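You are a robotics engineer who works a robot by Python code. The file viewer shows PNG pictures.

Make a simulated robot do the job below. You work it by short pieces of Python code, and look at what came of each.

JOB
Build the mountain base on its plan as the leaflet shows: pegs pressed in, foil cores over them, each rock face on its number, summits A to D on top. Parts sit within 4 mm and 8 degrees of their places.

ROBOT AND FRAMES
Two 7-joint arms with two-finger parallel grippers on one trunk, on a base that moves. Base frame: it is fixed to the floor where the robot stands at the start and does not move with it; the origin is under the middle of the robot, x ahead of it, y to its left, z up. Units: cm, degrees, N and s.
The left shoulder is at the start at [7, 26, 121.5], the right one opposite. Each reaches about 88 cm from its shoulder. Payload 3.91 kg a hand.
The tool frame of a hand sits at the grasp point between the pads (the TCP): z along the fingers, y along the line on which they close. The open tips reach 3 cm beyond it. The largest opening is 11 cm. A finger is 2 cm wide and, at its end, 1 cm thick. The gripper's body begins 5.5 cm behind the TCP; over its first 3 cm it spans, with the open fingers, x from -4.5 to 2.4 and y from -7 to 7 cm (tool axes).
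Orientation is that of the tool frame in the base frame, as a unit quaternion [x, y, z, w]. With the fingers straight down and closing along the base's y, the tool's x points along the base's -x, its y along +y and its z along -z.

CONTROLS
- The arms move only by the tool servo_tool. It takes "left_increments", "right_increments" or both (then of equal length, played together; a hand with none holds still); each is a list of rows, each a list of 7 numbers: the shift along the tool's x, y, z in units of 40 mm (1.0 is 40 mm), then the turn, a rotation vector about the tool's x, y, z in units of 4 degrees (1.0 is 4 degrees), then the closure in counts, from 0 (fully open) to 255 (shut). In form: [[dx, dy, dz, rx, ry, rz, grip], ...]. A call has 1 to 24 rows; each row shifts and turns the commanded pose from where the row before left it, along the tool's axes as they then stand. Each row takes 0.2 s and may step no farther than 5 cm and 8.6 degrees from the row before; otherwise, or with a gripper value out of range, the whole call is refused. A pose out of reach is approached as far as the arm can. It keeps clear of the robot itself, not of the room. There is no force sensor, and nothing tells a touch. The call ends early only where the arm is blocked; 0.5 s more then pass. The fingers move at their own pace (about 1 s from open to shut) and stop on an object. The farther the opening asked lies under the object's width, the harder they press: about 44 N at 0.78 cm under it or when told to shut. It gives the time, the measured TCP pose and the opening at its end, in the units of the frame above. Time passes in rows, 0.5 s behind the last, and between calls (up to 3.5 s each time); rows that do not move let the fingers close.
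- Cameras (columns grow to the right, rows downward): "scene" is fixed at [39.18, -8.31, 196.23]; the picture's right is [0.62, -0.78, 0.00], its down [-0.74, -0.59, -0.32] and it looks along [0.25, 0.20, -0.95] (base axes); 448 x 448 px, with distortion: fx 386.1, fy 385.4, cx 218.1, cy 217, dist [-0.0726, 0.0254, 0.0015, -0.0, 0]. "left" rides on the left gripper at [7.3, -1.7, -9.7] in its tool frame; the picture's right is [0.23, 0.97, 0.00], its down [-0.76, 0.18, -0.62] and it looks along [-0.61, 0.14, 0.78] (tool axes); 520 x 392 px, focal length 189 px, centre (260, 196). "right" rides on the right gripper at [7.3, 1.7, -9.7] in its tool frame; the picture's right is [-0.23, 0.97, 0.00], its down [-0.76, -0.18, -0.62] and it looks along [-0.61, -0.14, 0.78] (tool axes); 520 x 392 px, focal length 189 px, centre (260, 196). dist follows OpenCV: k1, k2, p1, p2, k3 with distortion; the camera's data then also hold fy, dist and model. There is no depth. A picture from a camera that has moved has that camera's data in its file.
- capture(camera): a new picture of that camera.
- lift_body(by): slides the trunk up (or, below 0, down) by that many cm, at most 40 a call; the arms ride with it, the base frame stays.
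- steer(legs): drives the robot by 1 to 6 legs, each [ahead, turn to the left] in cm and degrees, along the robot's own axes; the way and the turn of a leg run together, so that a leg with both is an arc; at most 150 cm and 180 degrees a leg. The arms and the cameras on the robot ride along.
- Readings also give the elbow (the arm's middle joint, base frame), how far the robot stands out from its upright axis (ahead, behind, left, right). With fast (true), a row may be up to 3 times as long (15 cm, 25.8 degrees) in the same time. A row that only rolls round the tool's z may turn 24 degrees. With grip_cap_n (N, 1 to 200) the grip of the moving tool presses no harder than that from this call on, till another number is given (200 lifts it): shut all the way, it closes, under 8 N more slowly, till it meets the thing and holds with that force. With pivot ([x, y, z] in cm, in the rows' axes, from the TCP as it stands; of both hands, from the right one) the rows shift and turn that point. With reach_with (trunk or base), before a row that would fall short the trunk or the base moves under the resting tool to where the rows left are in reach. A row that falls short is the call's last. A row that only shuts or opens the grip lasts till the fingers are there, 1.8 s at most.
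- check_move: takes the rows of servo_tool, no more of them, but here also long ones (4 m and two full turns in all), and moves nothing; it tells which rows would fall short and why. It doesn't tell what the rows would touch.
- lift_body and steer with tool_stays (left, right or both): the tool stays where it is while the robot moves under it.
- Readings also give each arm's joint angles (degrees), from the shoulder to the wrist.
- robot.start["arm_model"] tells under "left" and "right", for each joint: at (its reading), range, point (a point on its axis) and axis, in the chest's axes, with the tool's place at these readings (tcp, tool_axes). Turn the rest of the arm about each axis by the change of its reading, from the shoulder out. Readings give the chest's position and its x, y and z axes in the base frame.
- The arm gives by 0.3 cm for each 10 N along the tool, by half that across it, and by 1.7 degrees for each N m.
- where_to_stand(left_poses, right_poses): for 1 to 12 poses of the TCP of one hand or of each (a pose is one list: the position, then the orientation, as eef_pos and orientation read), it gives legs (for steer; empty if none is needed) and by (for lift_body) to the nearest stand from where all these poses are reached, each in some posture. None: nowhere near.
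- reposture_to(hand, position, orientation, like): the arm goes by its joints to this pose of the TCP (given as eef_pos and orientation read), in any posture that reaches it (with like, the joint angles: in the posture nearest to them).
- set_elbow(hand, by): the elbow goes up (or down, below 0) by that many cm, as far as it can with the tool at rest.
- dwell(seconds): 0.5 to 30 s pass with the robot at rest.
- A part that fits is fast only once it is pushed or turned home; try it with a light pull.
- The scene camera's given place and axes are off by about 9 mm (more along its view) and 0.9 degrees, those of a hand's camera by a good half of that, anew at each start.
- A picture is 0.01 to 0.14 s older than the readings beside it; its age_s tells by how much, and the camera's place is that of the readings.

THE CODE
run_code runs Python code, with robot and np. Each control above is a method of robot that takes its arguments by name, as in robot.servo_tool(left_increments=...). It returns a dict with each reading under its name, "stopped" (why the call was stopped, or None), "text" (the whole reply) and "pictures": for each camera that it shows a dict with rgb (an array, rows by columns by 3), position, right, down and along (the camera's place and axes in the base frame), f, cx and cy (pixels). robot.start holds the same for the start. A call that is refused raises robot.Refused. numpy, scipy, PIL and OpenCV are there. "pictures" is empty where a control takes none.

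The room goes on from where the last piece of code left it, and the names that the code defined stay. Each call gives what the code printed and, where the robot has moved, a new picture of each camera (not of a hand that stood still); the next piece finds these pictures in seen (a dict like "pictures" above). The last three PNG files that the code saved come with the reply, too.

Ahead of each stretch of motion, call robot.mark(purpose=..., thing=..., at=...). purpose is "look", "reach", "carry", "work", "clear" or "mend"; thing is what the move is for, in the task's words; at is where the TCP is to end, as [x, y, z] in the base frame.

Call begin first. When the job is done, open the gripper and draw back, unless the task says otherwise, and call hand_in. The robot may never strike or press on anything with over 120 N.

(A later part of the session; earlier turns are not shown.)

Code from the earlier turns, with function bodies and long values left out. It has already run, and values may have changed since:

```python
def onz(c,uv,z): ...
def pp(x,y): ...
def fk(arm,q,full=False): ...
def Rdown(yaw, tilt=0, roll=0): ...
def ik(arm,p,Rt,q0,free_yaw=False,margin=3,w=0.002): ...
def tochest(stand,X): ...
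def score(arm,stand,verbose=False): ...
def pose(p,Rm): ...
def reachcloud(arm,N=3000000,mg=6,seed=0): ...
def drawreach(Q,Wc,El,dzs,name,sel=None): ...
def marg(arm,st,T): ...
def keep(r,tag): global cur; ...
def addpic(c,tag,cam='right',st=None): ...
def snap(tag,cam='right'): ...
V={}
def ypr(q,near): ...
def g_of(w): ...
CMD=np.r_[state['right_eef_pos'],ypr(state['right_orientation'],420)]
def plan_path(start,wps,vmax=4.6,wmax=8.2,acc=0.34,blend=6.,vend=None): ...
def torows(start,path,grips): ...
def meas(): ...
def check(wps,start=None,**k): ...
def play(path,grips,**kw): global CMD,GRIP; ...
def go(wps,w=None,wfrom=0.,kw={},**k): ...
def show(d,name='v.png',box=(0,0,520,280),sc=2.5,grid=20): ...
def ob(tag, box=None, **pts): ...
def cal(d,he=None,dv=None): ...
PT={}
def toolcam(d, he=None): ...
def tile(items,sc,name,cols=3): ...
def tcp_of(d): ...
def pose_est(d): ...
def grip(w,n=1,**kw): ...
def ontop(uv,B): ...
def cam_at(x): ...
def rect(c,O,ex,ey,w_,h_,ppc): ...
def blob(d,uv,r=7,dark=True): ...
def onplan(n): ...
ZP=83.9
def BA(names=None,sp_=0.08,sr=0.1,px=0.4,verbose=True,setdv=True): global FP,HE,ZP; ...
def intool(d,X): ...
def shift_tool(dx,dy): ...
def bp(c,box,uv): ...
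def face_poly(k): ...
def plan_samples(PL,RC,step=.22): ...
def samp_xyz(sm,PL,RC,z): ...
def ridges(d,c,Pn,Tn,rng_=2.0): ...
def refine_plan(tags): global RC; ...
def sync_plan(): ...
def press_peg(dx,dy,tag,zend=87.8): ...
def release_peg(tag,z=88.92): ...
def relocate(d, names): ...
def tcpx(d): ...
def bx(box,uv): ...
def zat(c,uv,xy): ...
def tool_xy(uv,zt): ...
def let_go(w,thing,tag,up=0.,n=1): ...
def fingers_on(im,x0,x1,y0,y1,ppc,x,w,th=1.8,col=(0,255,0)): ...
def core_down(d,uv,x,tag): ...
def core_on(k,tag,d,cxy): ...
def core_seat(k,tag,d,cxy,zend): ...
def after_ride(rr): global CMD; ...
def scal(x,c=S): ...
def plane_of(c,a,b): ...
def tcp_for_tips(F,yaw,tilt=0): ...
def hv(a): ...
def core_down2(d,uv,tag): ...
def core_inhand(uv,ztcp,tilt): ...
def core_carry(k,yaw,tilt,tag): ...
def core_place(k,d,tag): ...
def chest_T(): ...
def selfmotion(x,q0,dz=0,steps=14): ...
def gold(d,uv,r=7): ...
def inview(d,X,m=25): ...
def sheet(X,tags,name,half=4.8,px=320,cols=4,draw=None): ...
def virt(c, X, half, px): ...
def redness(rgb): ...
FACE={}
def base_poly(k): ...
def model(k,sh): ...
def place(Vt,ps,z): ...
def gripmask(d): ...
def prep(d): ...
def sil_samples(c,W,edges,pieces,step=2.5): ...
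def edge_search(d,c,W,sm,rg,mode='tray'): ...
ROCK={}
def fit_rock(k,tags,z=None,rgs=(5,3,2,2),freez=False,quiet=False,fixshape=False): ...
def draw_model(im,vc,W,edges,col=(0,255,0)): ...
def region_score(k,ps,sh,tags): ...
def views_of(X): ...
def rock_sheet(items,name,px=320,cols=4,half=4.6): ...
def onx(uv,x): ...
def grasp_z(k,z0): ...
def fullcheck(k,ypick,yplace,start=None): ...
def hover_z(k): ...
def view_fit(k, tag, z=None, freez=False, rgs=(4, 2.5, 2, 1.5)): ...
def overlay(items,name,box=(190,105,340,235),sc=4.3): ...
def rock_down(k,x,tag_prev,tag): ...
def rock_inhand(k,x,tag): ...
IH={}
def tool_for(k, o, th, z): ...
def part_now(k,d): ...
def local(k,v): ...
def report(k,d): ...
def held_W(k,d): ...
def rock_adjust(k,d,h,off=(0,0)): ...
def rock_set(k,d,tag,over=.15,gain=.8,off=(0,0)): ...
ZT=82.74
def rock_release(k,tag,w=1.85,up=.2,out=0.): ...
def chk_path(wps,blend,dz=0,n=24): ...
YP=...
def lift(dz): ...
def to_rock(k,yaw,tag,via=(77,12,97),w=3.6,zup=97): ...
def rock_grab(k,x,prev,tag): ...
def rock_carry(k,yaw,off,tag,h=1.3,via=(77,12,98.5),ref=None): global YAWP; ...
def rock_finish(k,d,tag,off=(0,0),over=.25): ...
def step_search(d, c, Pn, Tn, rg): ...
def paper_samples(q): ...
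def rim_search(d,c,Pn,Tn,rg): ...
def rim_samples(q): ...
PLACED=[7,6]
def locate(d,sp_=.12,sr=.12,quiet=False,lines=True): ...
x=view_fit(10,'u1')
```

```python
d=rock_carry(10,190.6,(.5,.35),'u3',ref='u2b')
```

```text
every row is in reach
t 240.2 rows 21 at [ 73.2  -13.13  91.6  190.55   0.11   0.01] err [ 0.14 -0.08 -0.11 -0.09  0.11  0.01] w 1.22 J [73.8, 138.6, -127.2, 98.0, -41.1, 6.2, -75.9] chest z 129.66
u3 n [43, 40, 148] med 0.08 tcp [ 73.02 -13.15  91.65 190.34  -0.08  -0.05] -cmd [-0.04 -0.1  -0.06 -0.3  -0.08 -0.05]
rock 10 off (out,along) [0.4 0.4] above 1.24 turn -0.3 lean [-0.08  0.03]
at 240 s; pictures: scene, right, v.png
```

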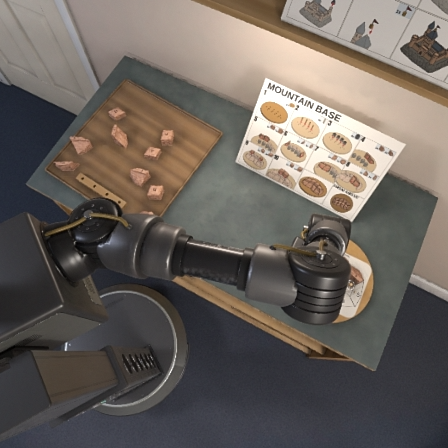

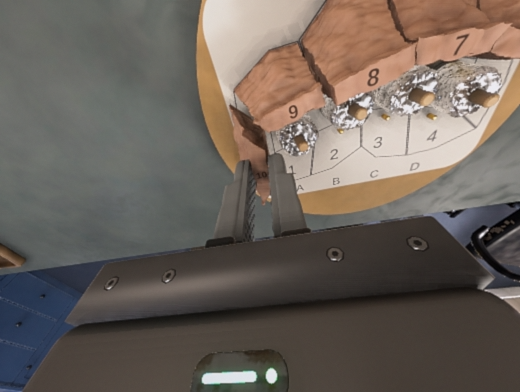

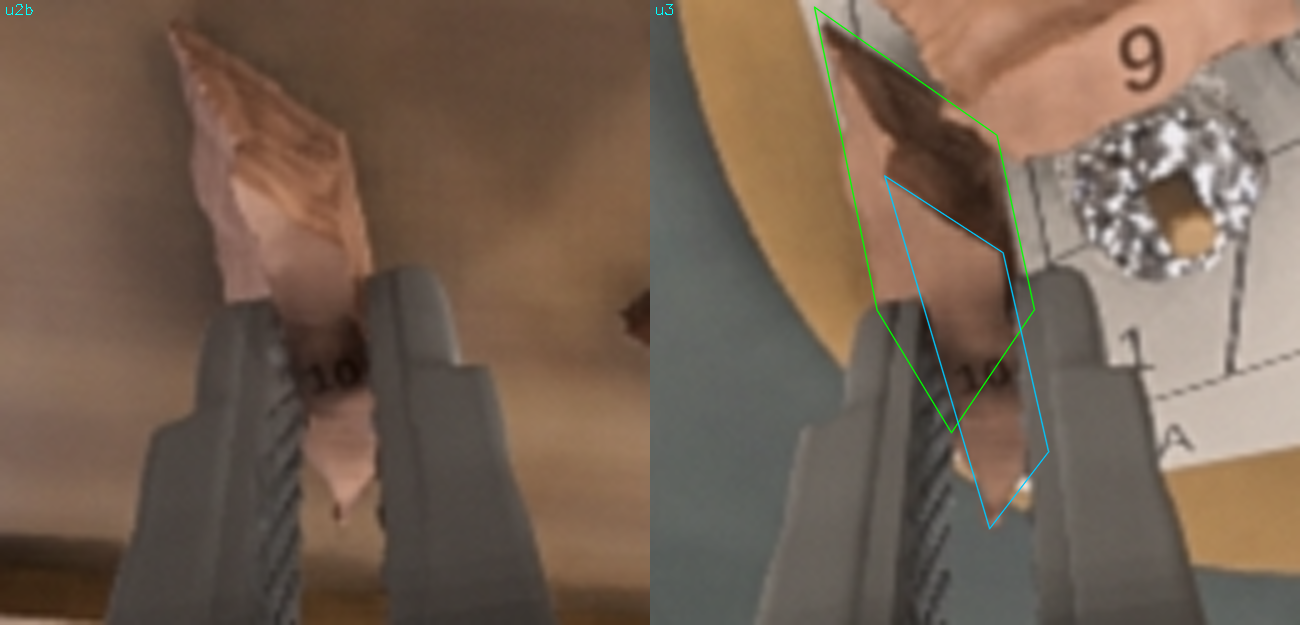

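```python
rock_finish(10,V['u3'],'u4',off=(.03,.02))
```

```text
t 241.0 rows 2 at [ 73.69 -13.55  91.42 190.78  -0.    -0.  ] err [ 0.18 -0.2   0.03 -0.16 -0.   -0.  ] w 1.22 J [74.2, 137.9, -127.8, 96.6, -40.8, 6.8, -76.7] chest z 129.73
u4a n [47, 34, 134] med 0.08 tcp [ 73.47 -13.45  91.31 190.76   0.01   0.06] -cmd [-0.03 -0.1  -0.09 -0.18  0.01  0.06]
rock 10 off (out,along) [0.04 0.02] above 0.9 turn 0.12 lean [ 0.02 -0.05]
t 242.2 rows 4 at [ 73.67 -13.57  90.36 190.78   0.01  -0.11] err [ 0.14 -0.2   0.11 -0.16  0.01 -0.11] w 1.22 J [75.6, 137.3, -129.3, 95.5, -40.3, 6.4, -77.0] chest z 129.64
u4b n [45, 25, 131] med 0.08 tcp [ 73.5  -13.42  90.46 190.74  -0.04   0.  ] -cmd [-0.02 -0.05  0.22 -0.2  -0.04  0.  ]
rock 10 off (out,along) [ 0.05 -0.02] above 0.05 turn 0.1 lean [-0.04 -0.01]
at 242 s; pictures: scene, right, v.png
```

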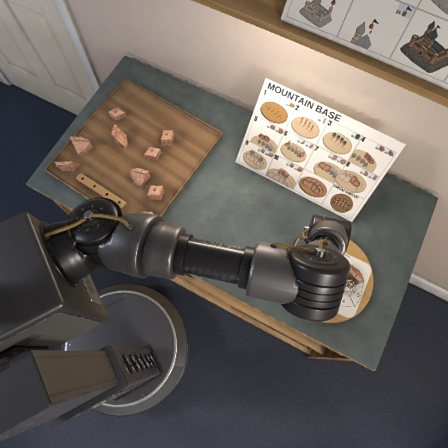

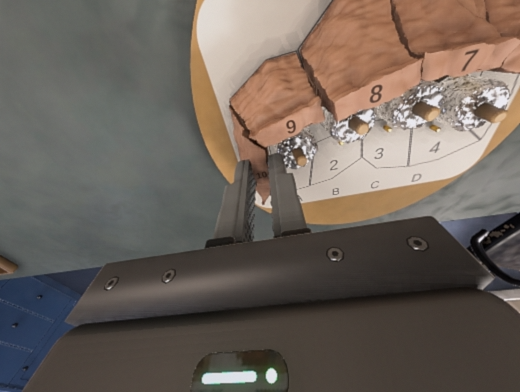

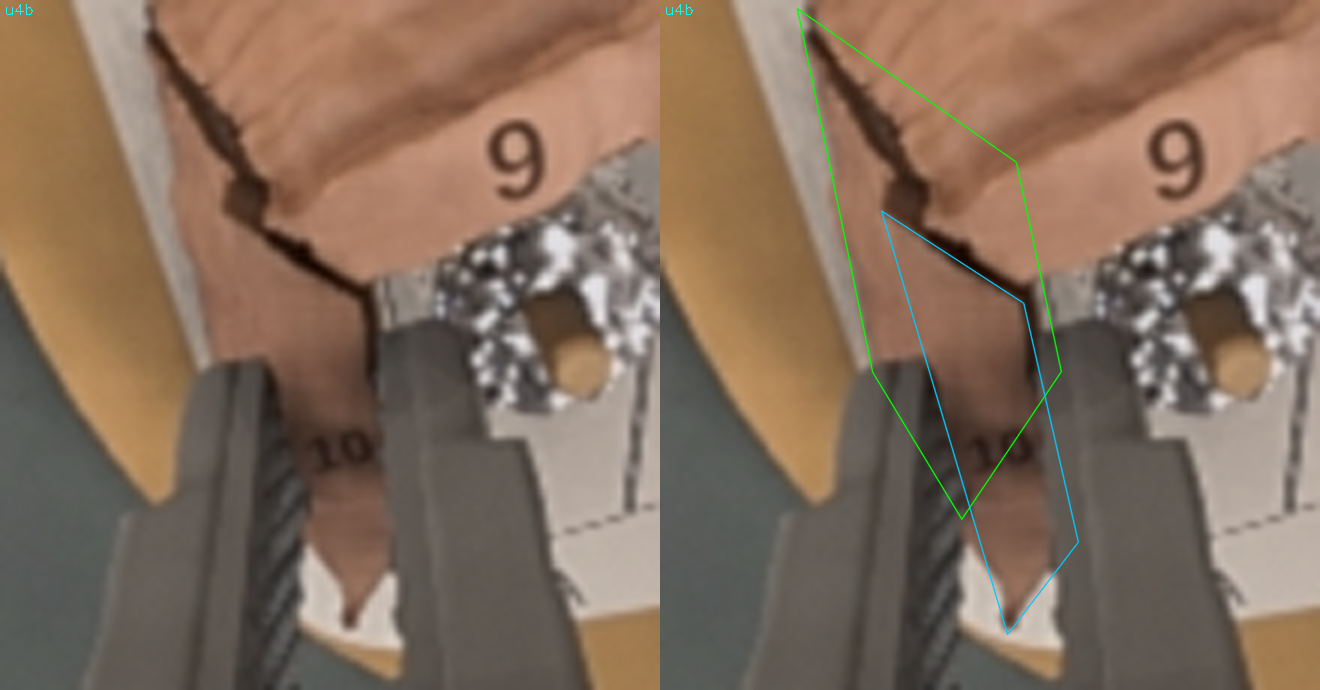

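```python
PLACED.append(10); rock_release(10,'u5',w=1.8,up=.25)
```

```text
t 243.2 rows 2 at [ 73.54 -13.56  90.46 190.78   0.11   0.01] err [ 0.01 -0.19 -0.04 -0.16  0.11  0.01] w 2.1 J [75.3, 137.4, -129.2, 95.9, -40.3, 6.4, -76.8] chest z 129.75
u5 n [45, 27, 128] med 0.08 tcp [ 73.37 -13.43  90.51 190.73   0.11  -0.02] -cmd [-0.16 -0.06  0.01 -0.22  0.11 -0.02]
at 243 s; pictures: scene, right
```

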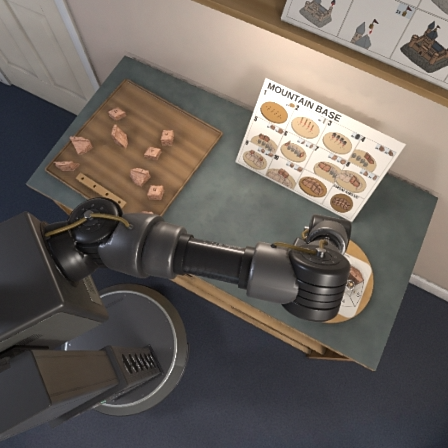

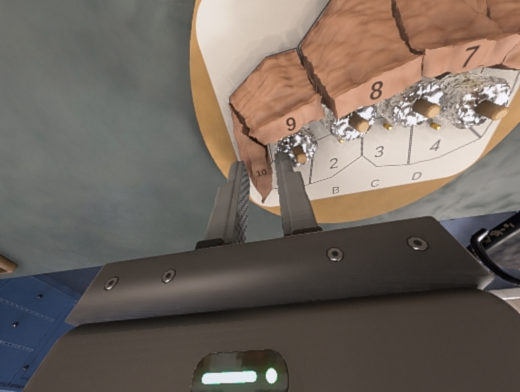

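```python
k=5;p=ROCK[k]['ps'];F=FACE[k]
for yp,yl in((129,11),(309,191)):
    wp=[[CMD[0],CMD[1],97,CMD[3]],[77,12,97,(CMD[3]+yp)/2],[p[0],p[1],96.5,yp],[p[0],p[1],grasp_z(k,ZT),yp],[p[0],p[1],97.5,yp],[77,12,98.5,(yp+yl)/2],[*F['o'],99.5,yl],[*F['o'],grasp_z(k,ZP)-.3,yl]]
    print(yp,yl,chk_path(wp,[3,14,4,.1,2.5,14,2.5]))
```

```text
129 11 every row is in reach
309 191 every row is in reach
at 243 s; pictures: scene
```

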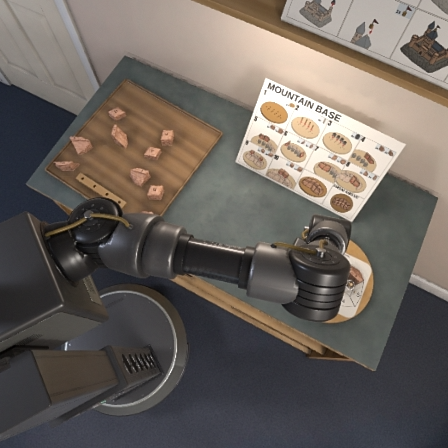

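```python
x=to_rock(5,129,'w1')
```

```text
every row is in reach
t 248.4 rows 23 at [ 54.17  64.69  91.1  128.92   0.26  -0.25] err [ 0.11 -0.16 -0.05 -0.08  0.26 -0.25] w 3.61 J [88.0, 23.2, -113.0, 93.1, -66.1, -2.9, 97.3] chest z 129.83
view fit w1 [54.11 64.81 38.58 82.74] sd [0.03 0.03 0.37 0.03] n 192 vs before [ 0.05 -0.05 -0.42 -0.  ]
at 248 s; pictures: scene, right, v.png
```

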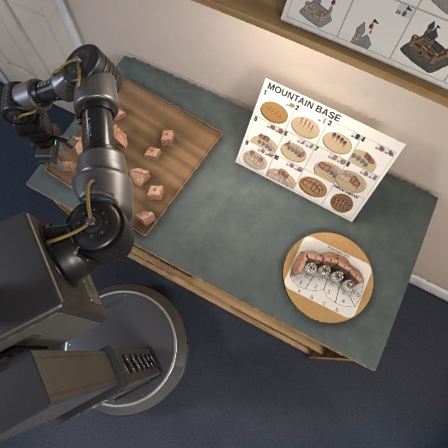

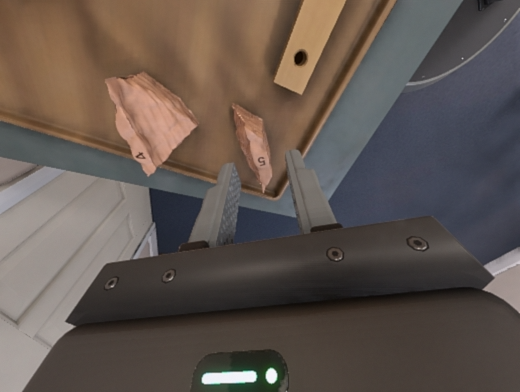

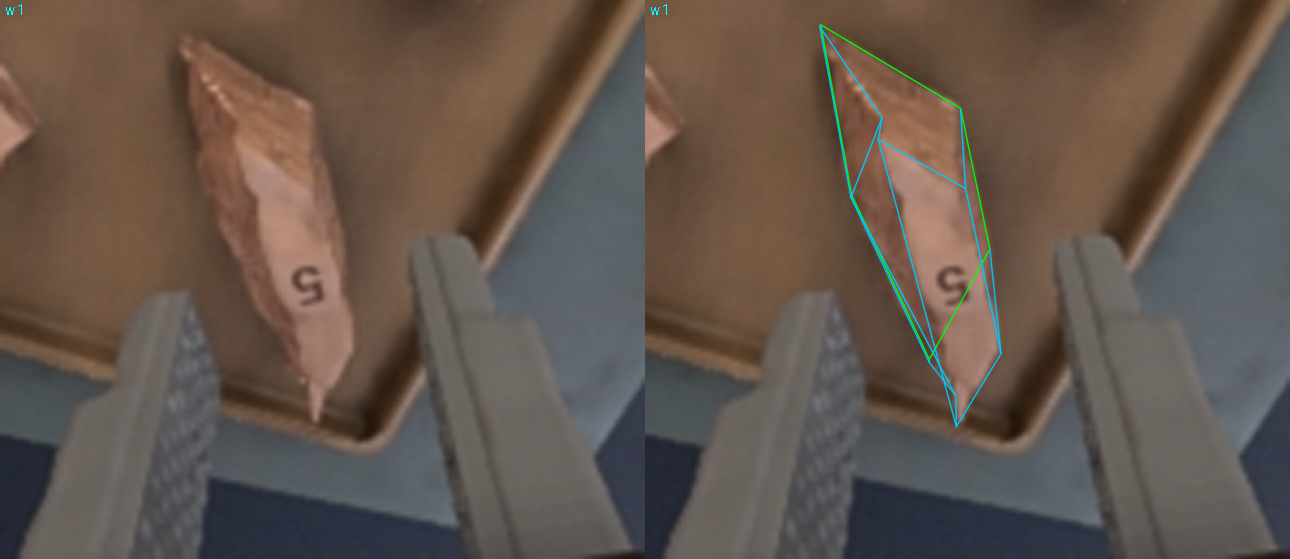

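```python
rock_grab(5,x,'w1','w2')
```

```text
move [ 0.04 -0.   -1.86 -0.35 -0.14  0.23]
t 249.5 rows 4 at [ 54.07  64.66  89.3  128.56   0.2    0.16] err [-0.02 -0.19  0.01 -0.09  0.34 -0.08] w 3.61 J [86.0, 22.7, -113.5, 91.6, -64.9, -4.6, 96.9] chest z 129.83
tcp [ 54.03  64.72  89.41 128.42   0.15   0.12] want [ 54.11  64.81  89.27 128.58   0.     0.  ]
view fit w2a [54.01 64.78 38.07 82.74] sd [0.03 0.04 0.42 0.08] n 178 vs before [-0.1  -0.03 -0.52 -0.  ]
pin in tool [-0.04 -0.01  6.68] outward in tool [ 0.006 -1.     0.002]
t 251.6 rows 1 at [ 54.32  64.81  89.29 128.56   0.05   0.1 ] err [ 0.23 -0.04 -0.   -0.09  0.19 -0.13] w 1.22 J [86.0, 22.6, -113.4, 91.4, -65.0, -4.5, 96.7] chest z 129.83
view fit w2b [54.11 64.93 37.44 82.74] sd [0.03 0.04 0.69 0.03] n 115 vs before [ 0.1   0.16 -0.63 -0.  ]
pin in tool [-0.03 -0.04  6.58] outward in tool [ 0.018 -1.     0.002]
in hand [-0.02 -0.02  6.59] -89.69
at 252 s; pictures: scene, right, v.png
```

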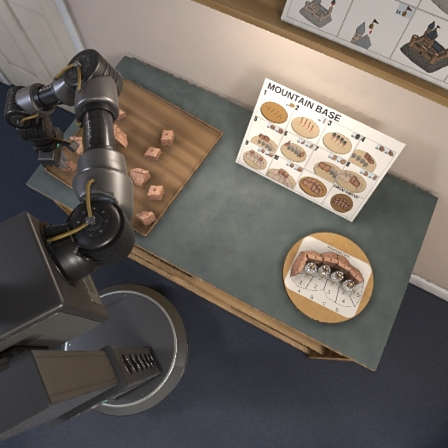

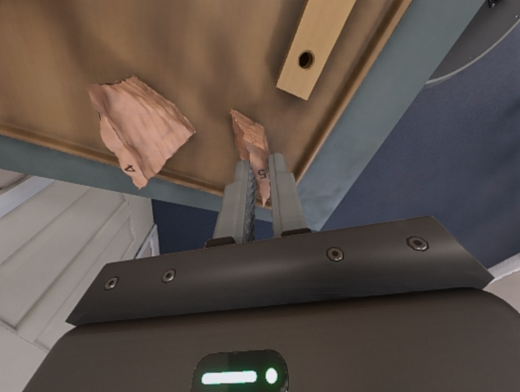

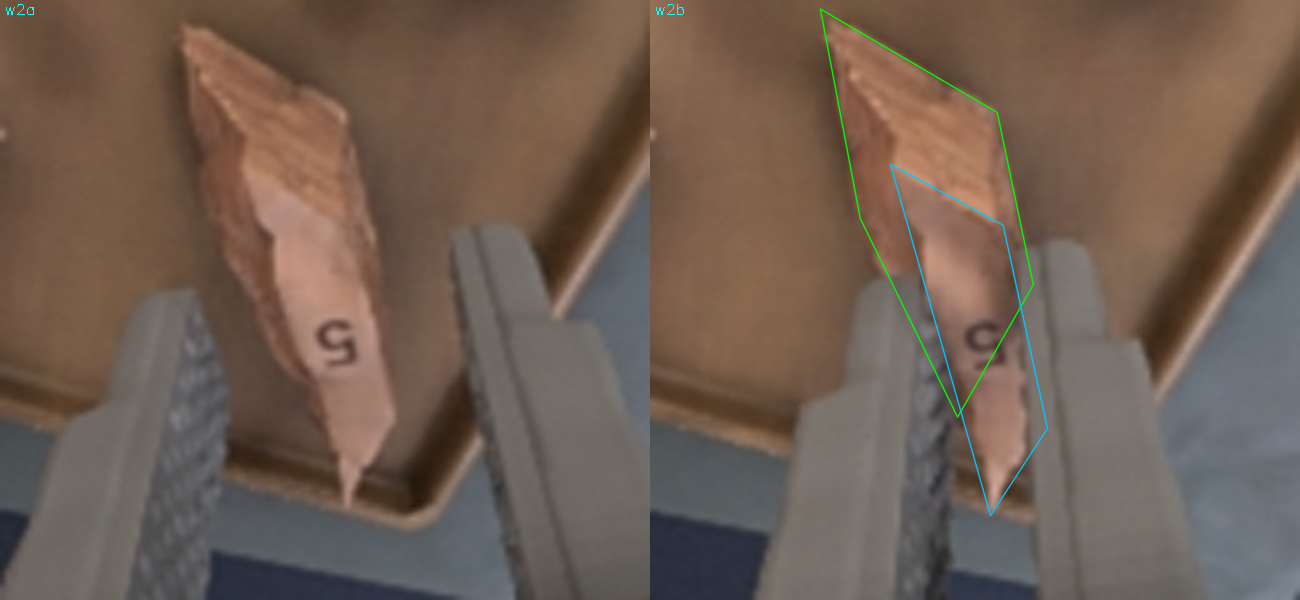

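```python
d=rock_carry(5,11,(.4,-.4),'w3',ref='w2b')
```

```text
every row is in reach
t 258.2 rows 28 at [ 76.59 -31.01  91.78  11.48  -0.    -0.  ] err [-0.14 -0.27 -0.11  0.2   0.    0.  ] w 1.22 J [94.6, 129.5, -138.3, 34.3, -58.3, 33.5, 61.0] chest z 129.94
w3 n [26, 17, 147] med 0.07 tcp [ 76.49 -30.83  91.9   11.45  -0.13  -0.15] -cmd [-0.24 -0.09  0.01  0.17 -0.13 -0.15]
rock 5 off (out,along) [ 0.43 -0.67] above 1.31 turn 0.17 lean [ 0.15 -0.13]
at 258 s; pictures: scene, right, v.png
```

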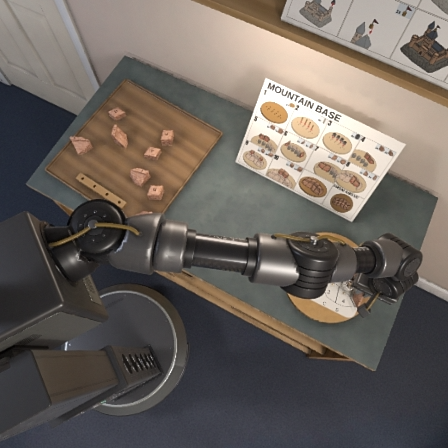

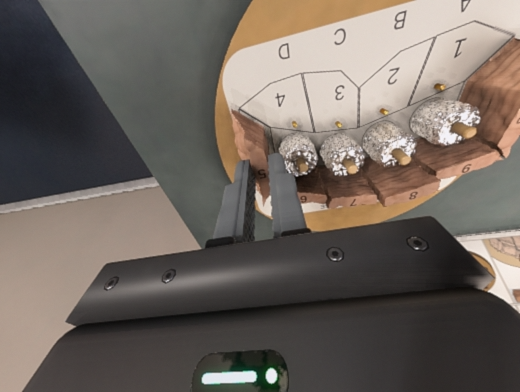

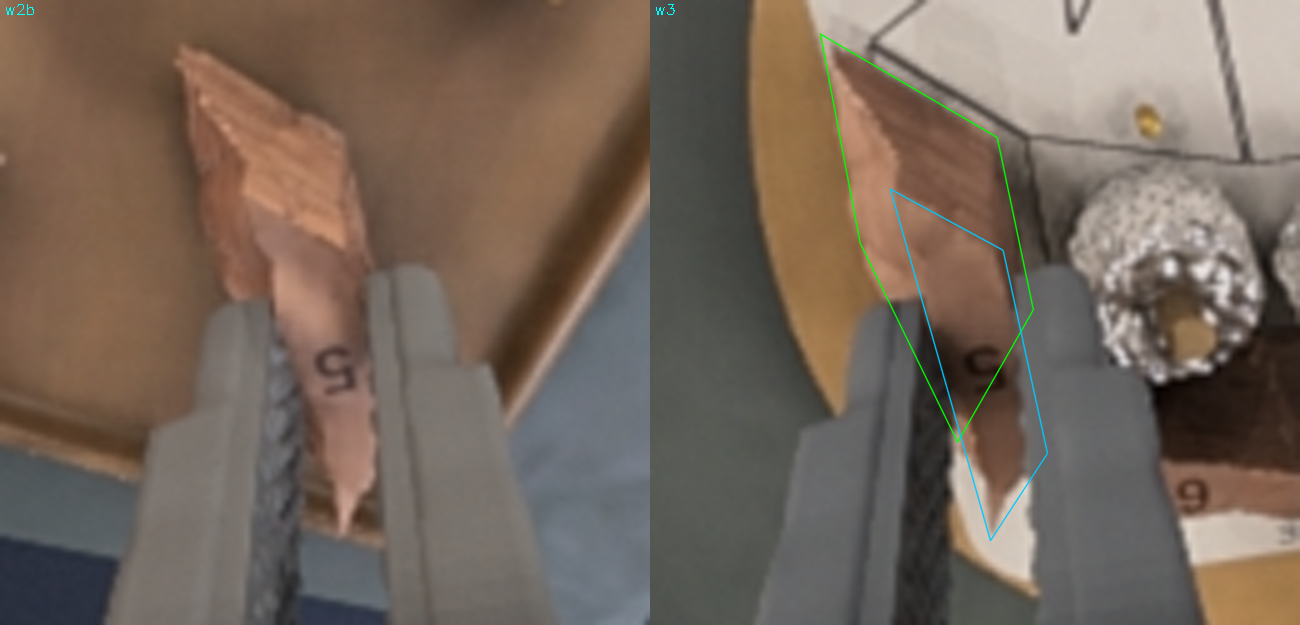

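```python
rock_finish(5,V['w3'],'w4',off=(.03,-.02))
```

```text
t 259.0 rows 2 at [ 77.21 -30.42  91.5   11.14  -0.    -0.  ] err [-0.08 -0.19 -0.01 -0.14 -0.   -0.  ] w 1.22 J [95.2, 129.1, -137.9, 34.6, -58.6, 32.5, 61.9] chest z 129.94
w4a n [24, 22, 157] med 0.07 tcp [ 77.04 -30.25  91.5   10.97  -0.13  -0.14] -cmd [-0.25 -0.02 -0.   -0.31 -0.13 -0.14]
rock 5 off (out,along) [-0.04 -0.02] above 0.91 turn -0.31 lean [ 0.16 -0.11]
t 260.3 rows 4 at [ 77.2  -30.41  90.73  11.48   0.09   0.24] err [-0.11 -0.15  0.39 -0.1   0.09  0.24] w 1.22 J [97.6, 128.1, -141.7, 32.2, -57.1, 34.0, 61.7] chest z 129.93
w4b n [25, 20, 140] med 0.06 tcp [ 77.02 -30.27  90.68  11.44  -0.1    0.08] -cmd [-0.29 -0.01  0.33 -0.14 -0.1   0.08]
rock 5 off (out,along) [-0.   -0.03] above 0.09 turn 0.17 lean [0.08 0.09]
at 260 s; pictures: scene, right, v.png
```

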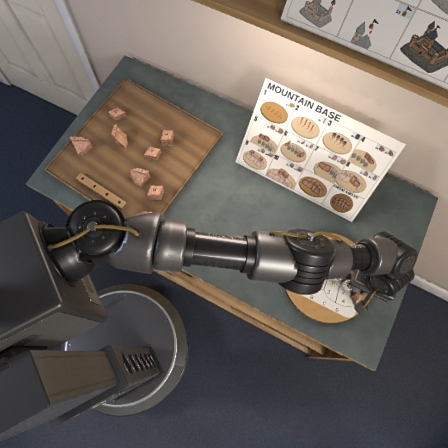

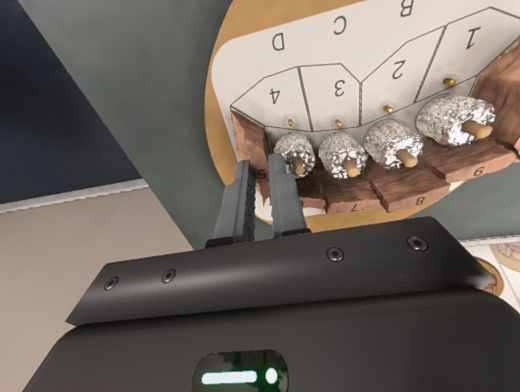

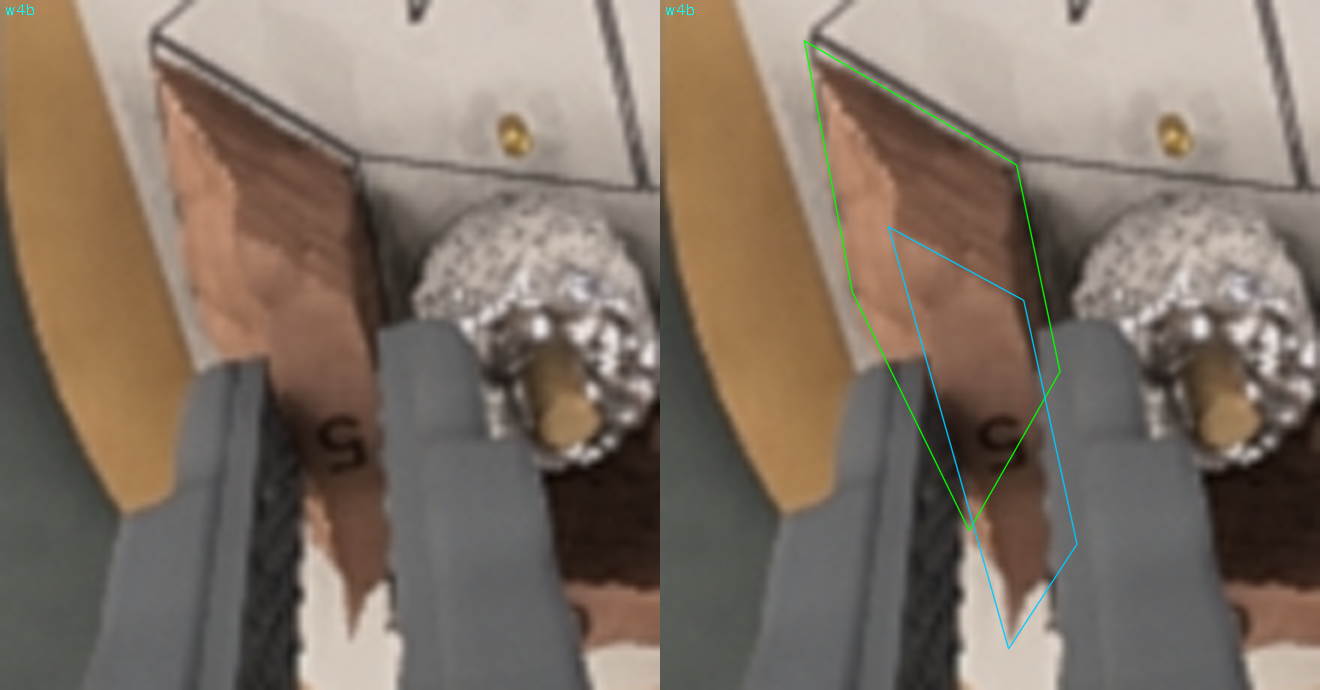

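```python
PLACED.append(5); rock_release(5,'w5',w=1.8,up=.3)
k=1;p=ROCK[k]['ps'];F=FACE[k];yp,yl=YP[k]
wp=[[CMD[0],CMD[1],97,CMD[3]],[77,12,97,(CMD[3]+yp)/2],[p[0],p[1],96.5,yp],[p[0],p[1],grasp_z(k,ZT),yp],[p[0],p[1],97.5,yp],[77,12,98.5,(yp+yl)/2],[*F['o'],99.5,yl],[*F['o'],grasp_z(k,ZP)-.3,yl]]
print(yp,yl,chk_path(wp,[3,14,4,.1,2.5,14,2.5]))
show(V['w5'],'v.png',(190,80,380,230),5,10)
```

```text
t 261.2 rows 2 at [ 77.14 -30.58  90.66  11.48   0.1    0.13] err [-0.17 -0.32  0.02 -0.1   0.1   0.13] w 1.84 J [97.3, 128.2, -141.3, 32.4, -57.3, 33.9, 61.6] chest z 129.79
w5 n [25, 20, 140] med 0.07 tcp [ 77.07 -30.34  90.65  11.44  -0.12  -0.1 ] -cmd [-0.24 -0.08  0.01 -0.14 -0.12 -0.1 ]
112.5 116.1 every row is in reach
at 261 s; pictures: scene, right, v.png
```

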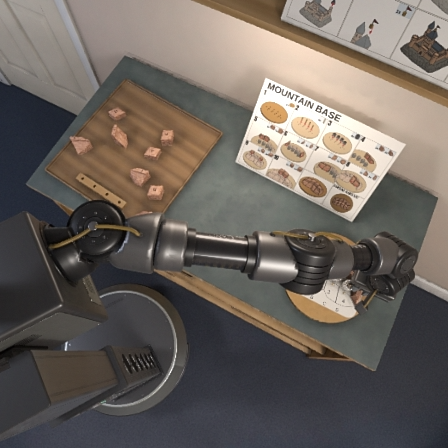

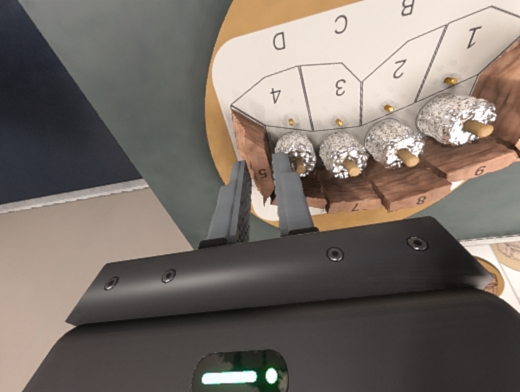

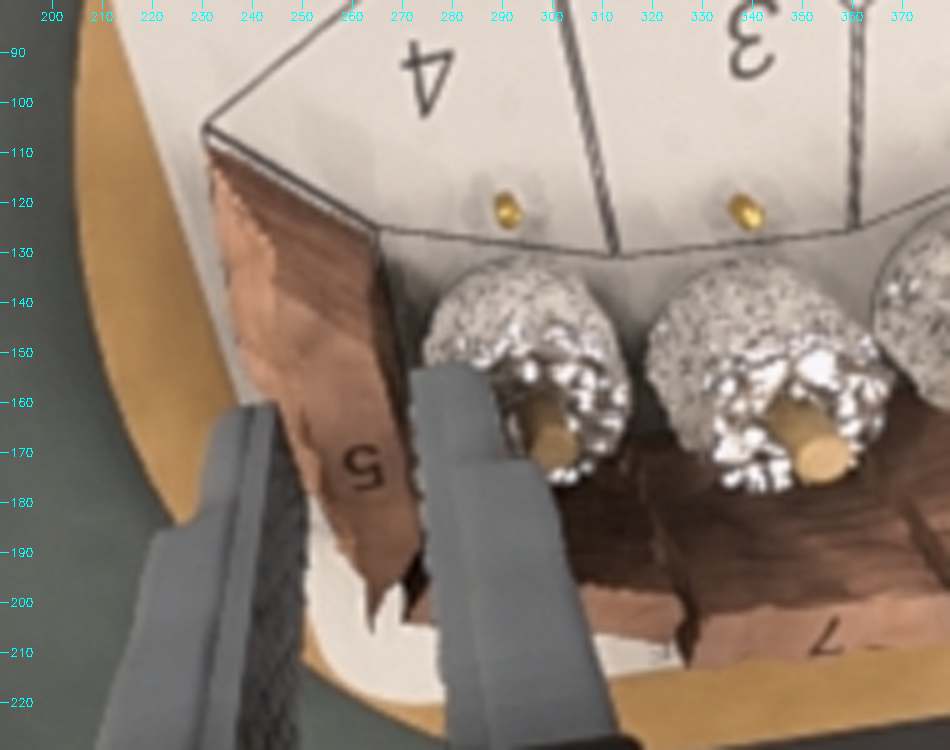

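```python
x=to_rock(1,112.5,'x1')
```

```text
every row is in reach
t 265.9 rows 21 at [ 67.3   42.79  91.02 112.02  -0.26  -0.38] err [-0.1  -0.16 -0.1  -0.52 -0.26 -0.38] w 3.6 J [80.4, 63.8, -105.8, 121.2, -70.9, -15.7, 99.8] chest z 129.74
view fit x1 [ 67.36  42.91 200.7   82.74] sd [0.03 0.03 0.71 0.03] n 104 vs before [-0.04 -0.04 -1.84 -0.  ]
at 266 s; pictures: scene, right, v.png
```

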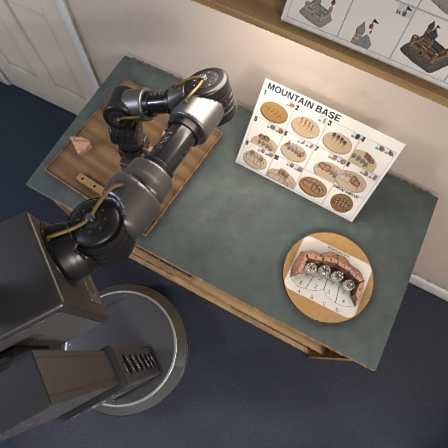

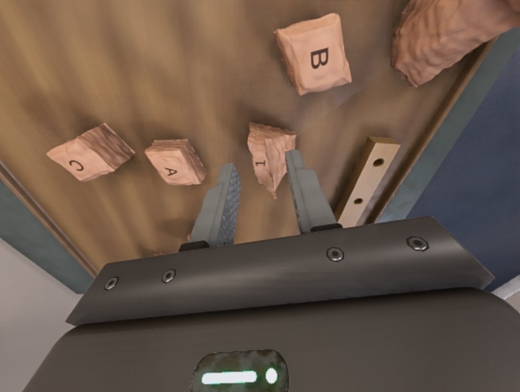

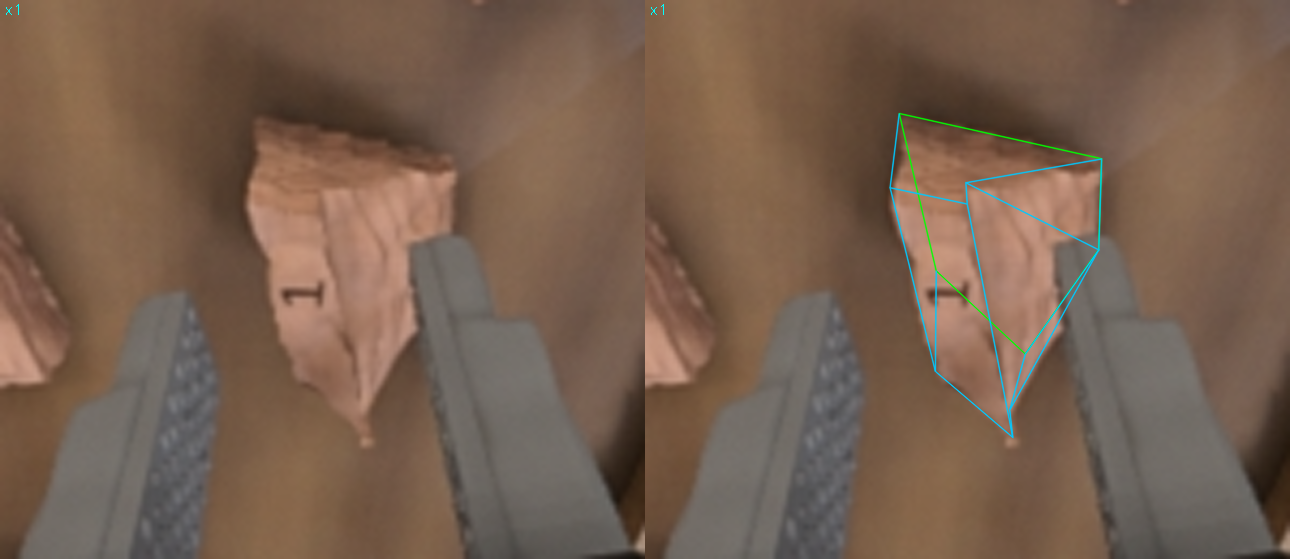

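```python
rock_grab(1,x,'x1','x2')
```

```text
move [ 0.05  0.05 -1.91 -1.44  0.08  0.24]
t 266.9 rows 4 at [ 67.53  42.88  89.36 111.03   0.1    0.35] err [ 0.07 -0.12  0.15 -0.07  0.02  0.11] w 3.6 J [77.9, 62.9, -107.1, 118.7, -67.5, -18.1, 98.6] chest z 130.08
tcp [ 67.34  42.9   89.3  111.03   0.12   0.06] want [ 67.36  42.91  89.24 110.7    0.     0.  ]
view fit x2a [ 67.29  42.79 201.51  82.72] sd [0.04 0.04 0.66 0.09] n 95 vs before [-0.07 -0.12  0.81 -0.02]
pin in tool [0.1  0.09 6.58] outward in tool [ 0.008  1.    -0.001]
t 269.0 rows 1 at [ 67.52  42.88  89.34 111.03   0.1    0.35] err [ 0.06 -0.12  0.13 -0.07  0.02  0.11] w 1.24 J [77.8, 62.9, -107.1, 118.7, -67.5, -18.1, 98.6] chest z 130.08
view fit x2b [ 67.3   42.83 200.83  82.72] sd [0.03 0.03 0.85 0.03] n 70 vs before [ 0.01  0.05 -0.68 -0.  ]
pin in tool [0.06 0.05 6.56] outward in tool [-0.003  1.    -0.001]
in hand [0.08 0.03 6.56] 90.06
at 269 s; pictures: scene, right, v.png
```

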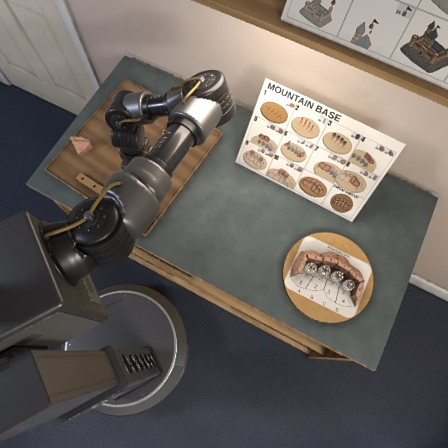

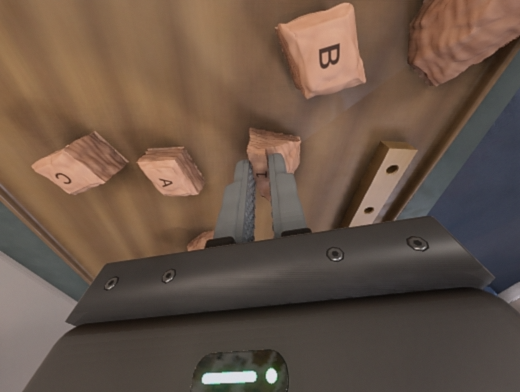

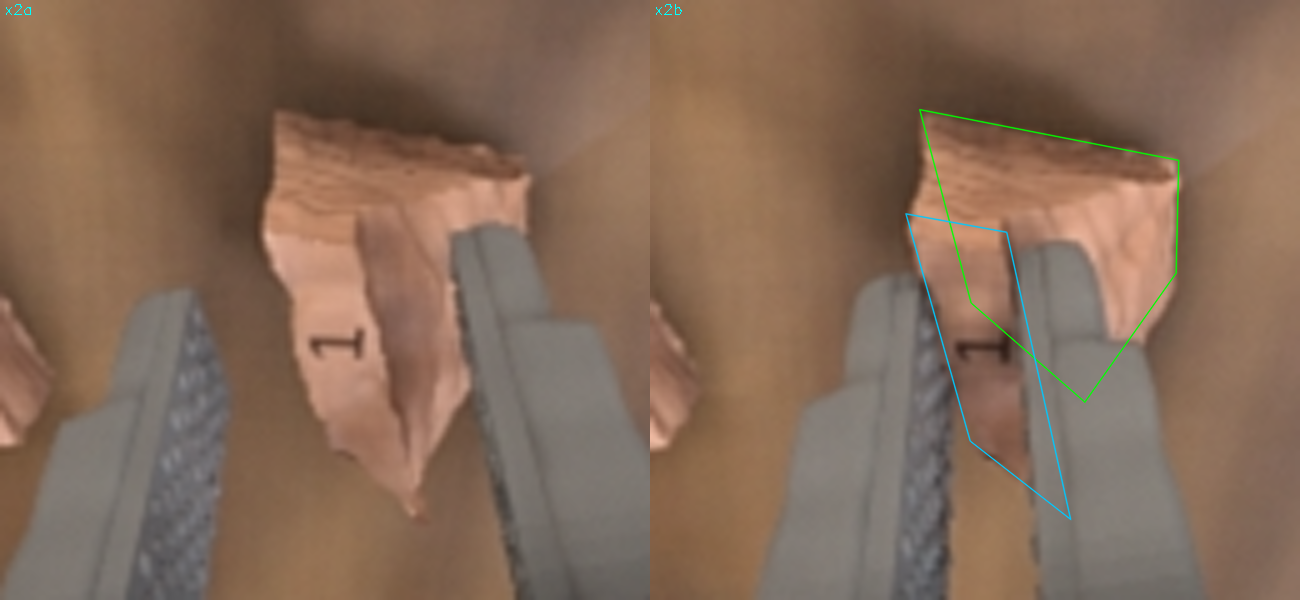

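```python
d=rock_carry(1,116.1,(.4,.4),'x3',ref='x2b')
```

```text
every row is in reach
t 273.3 rows 19 at [ 72.09 -17.22  91.78 115.99  -0.19   0.12] err [ 0.06 -0.19 -0.08 -0.18 -0.19  0.12] w 1.19 J [74.9, 140.8, -129.6, 92.6, -40.3, 9.4, -7.5] chest z 130.05
x3 n [48, 47, 70] med 0.06 tcp [ 71.97 -17.07  91.9  115.95  -0.33   0.01] -cmd [-0.06 -0.04  0.04 -0.22 -0.33  0.01]
rock 1 off (out,along) [0.47 0.44] above 1.34 turn -0.22 lean [-0.16  0.29]
at 273 s; pictures: scene, right, v.png
```

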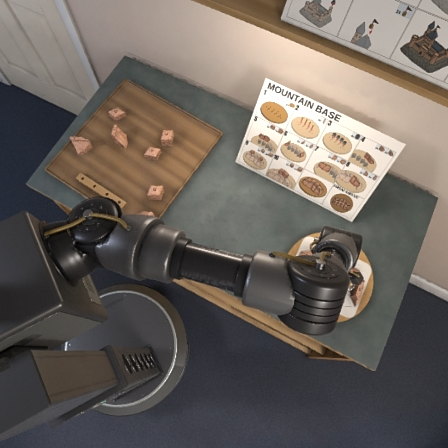

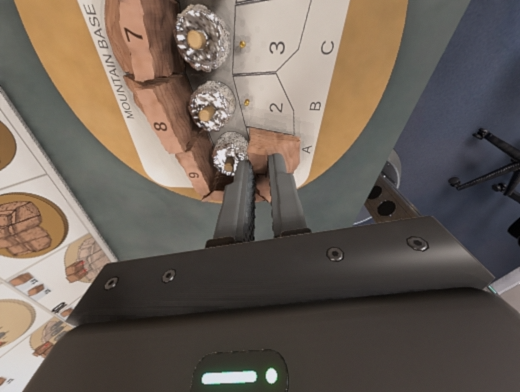

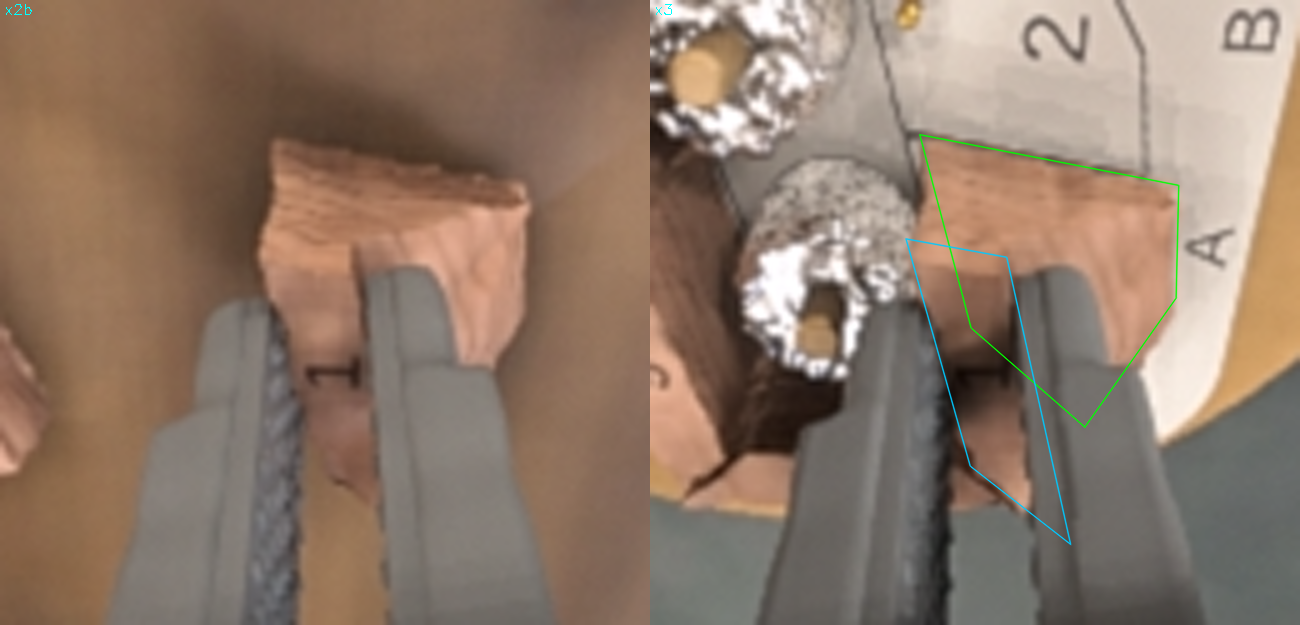

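```python
rock_finish(1,V['x3'],'x4',off=(.03,.03))
```

```text
t 274.1 rows 2 at [ 72.5  -16.58  91.37 115.99   0.41   0.01] err [ 0.25 -0.11 -0.08 -0.18  0.41  0.01] w 1.19 J [75.6, 140.2, -129.9, 92.5, -40.5, 9.4, -7.0] chest z 130.05
x4a n [50, 46, 84] med 0.05 tcp [ 72.18 -16.54  91.46 115.86   0.15  -0.09] -cmd [-0.06 -0.07  0.01 -0.31  0.15 -0.09]
rock 1 off (out,along) [0.06 0.01] above 0.89 turn -0.31 lean [ 0.14 -0.09]
t 275.2 rows 4 at [ 72.25 -16.58  90.65 116.4    0.06   0.1 ] err [-0.03 -0.14  0.35 -0.08  0.06  0.1 ] w 1.19 J [76.9, 139.7, -131.4, 91.4, -39.9, 9.0, -7.9] chest z 130.12
x4b n [51, 44, 65] med 0.06 tcp [ 72.18 -16.54  90.61 116.39  -0.06  -0.  ] -cmd [-0.1  -0.1   0.31 -0.09 -0.06 -0.  ]
rock 1 off (out,along) [0.05 0.04] above 0.05 turn 0.22 lean [-0.02  0.05]
at 275 s; pictures: scene, right, v.png
```

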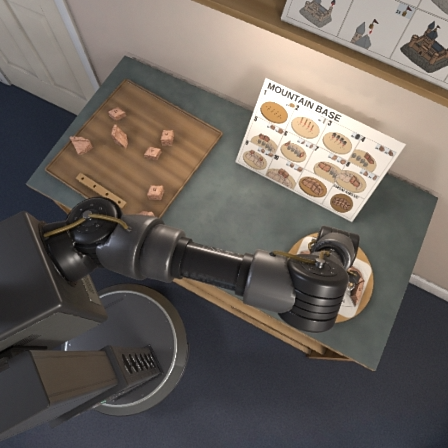

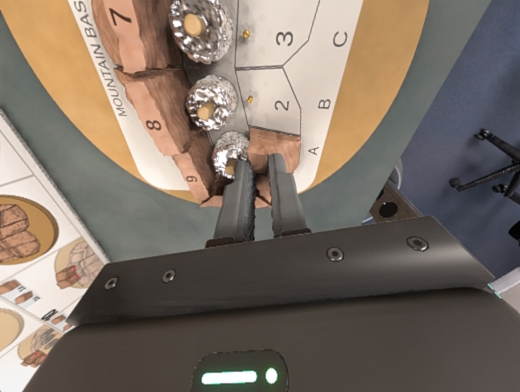

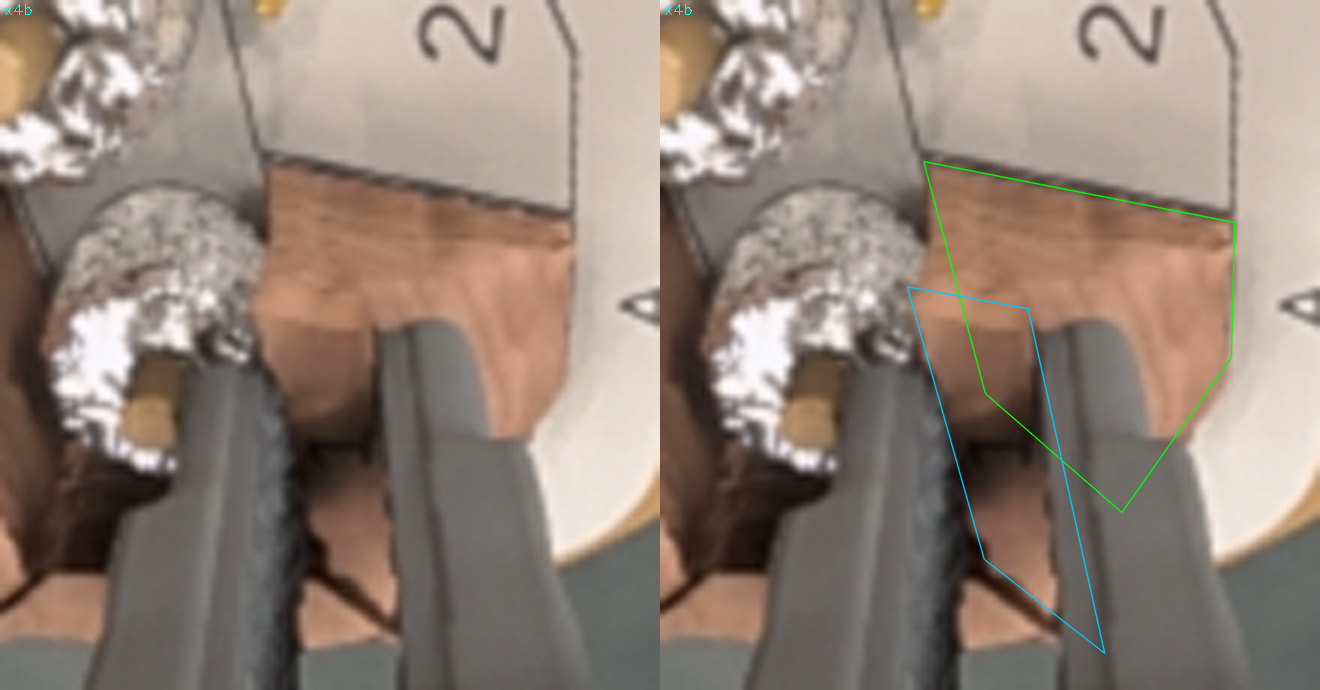

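```python
PLACED.append(1); rock_release(1,'x5',w=1.7,up=.3,out=.05)
k=2;p=ROCK[k]['ps'];F=FACE[k];yp,yl=YP[k]
wp=[[CMD[0],CMD[1],97,CMD[3]],[77,12,97,(CMD[3]+yp)/2],[p[0],p[1],96.5,yp],[p[0],p[1],grasp_z(k,ZT),yp],[p[0],p[1],97.5,yp],[77,12,98.5,(yp+yl)/2],[*F['o'],99.5,yl],[*F['o'],grasp_z(k,ZP)-.3,yl]]
print(yp,yl,chk_path(wp,[3,14,4,.1,2.5,14,2.5]))
show(V['x5'],'v.png',(190,80,380,230),5,10)
```

```text
t 275.9 rows 2 at [ 72.21 -16.85  90.65 116.4    0.06   0.1 ] err [-0.03 -0.39  0.05 -0.08  0.06  0.1 ] w 1.72 J [76.8, 139.9, -131.3, 91.7, -39.8, 8.9, -7.9] chest z 130.04
x5 n [47, 43, 64] med 0.05 tcp [ 72.11 -16.63  90.6  116.38   0.01  -0.03] -cmd [-0.13 -0.17 -0.01 -0.1   0.01 -0.03]
210.5 114.7 every row is in reach
at 276 s; pictures: scene, right, v.png
```

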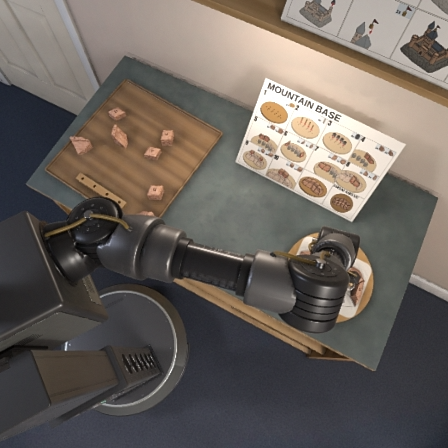

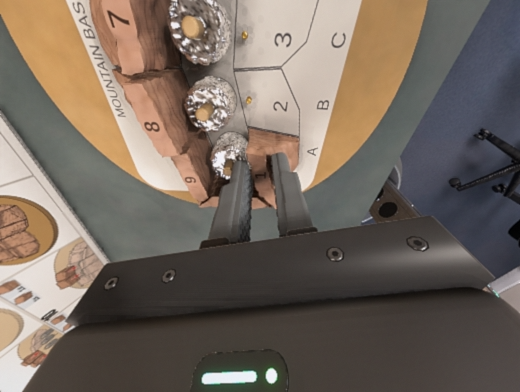

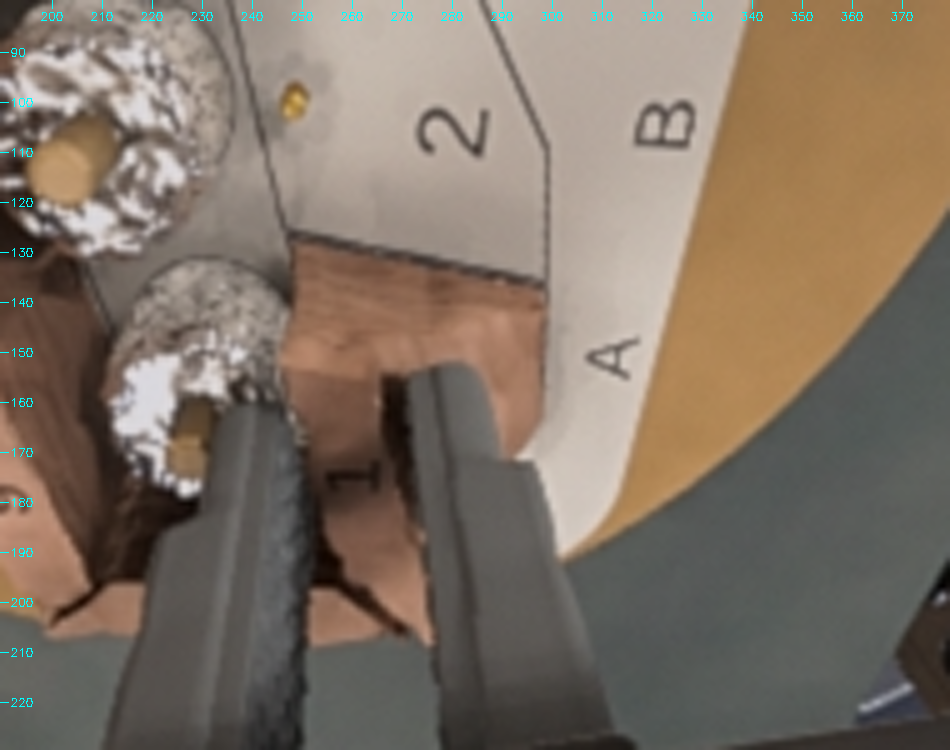

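```python
x=to_rock(2,210.5,'y1')
```

```text
every row is in reach
t 280.6 rows 21 at [ 72.84  59.71  92.22 210.27   0.14  -0.08] err [ 0.07 -0.11  0.17 -0.28  0.14 -0.08] w 3.62 J [90.0, 42.4, -114.6, 84.1, -65.6, 2.5, -11.5] chest z 129.61
view fit y1 [ 72.74  59.98 299.5   82.73] sd [0.03 0.03 0.78 0.03] n 113 vs before [-0.03  0.16 -1.06 -0.01]
at 281 s; pictures: scene, right, v.png
```

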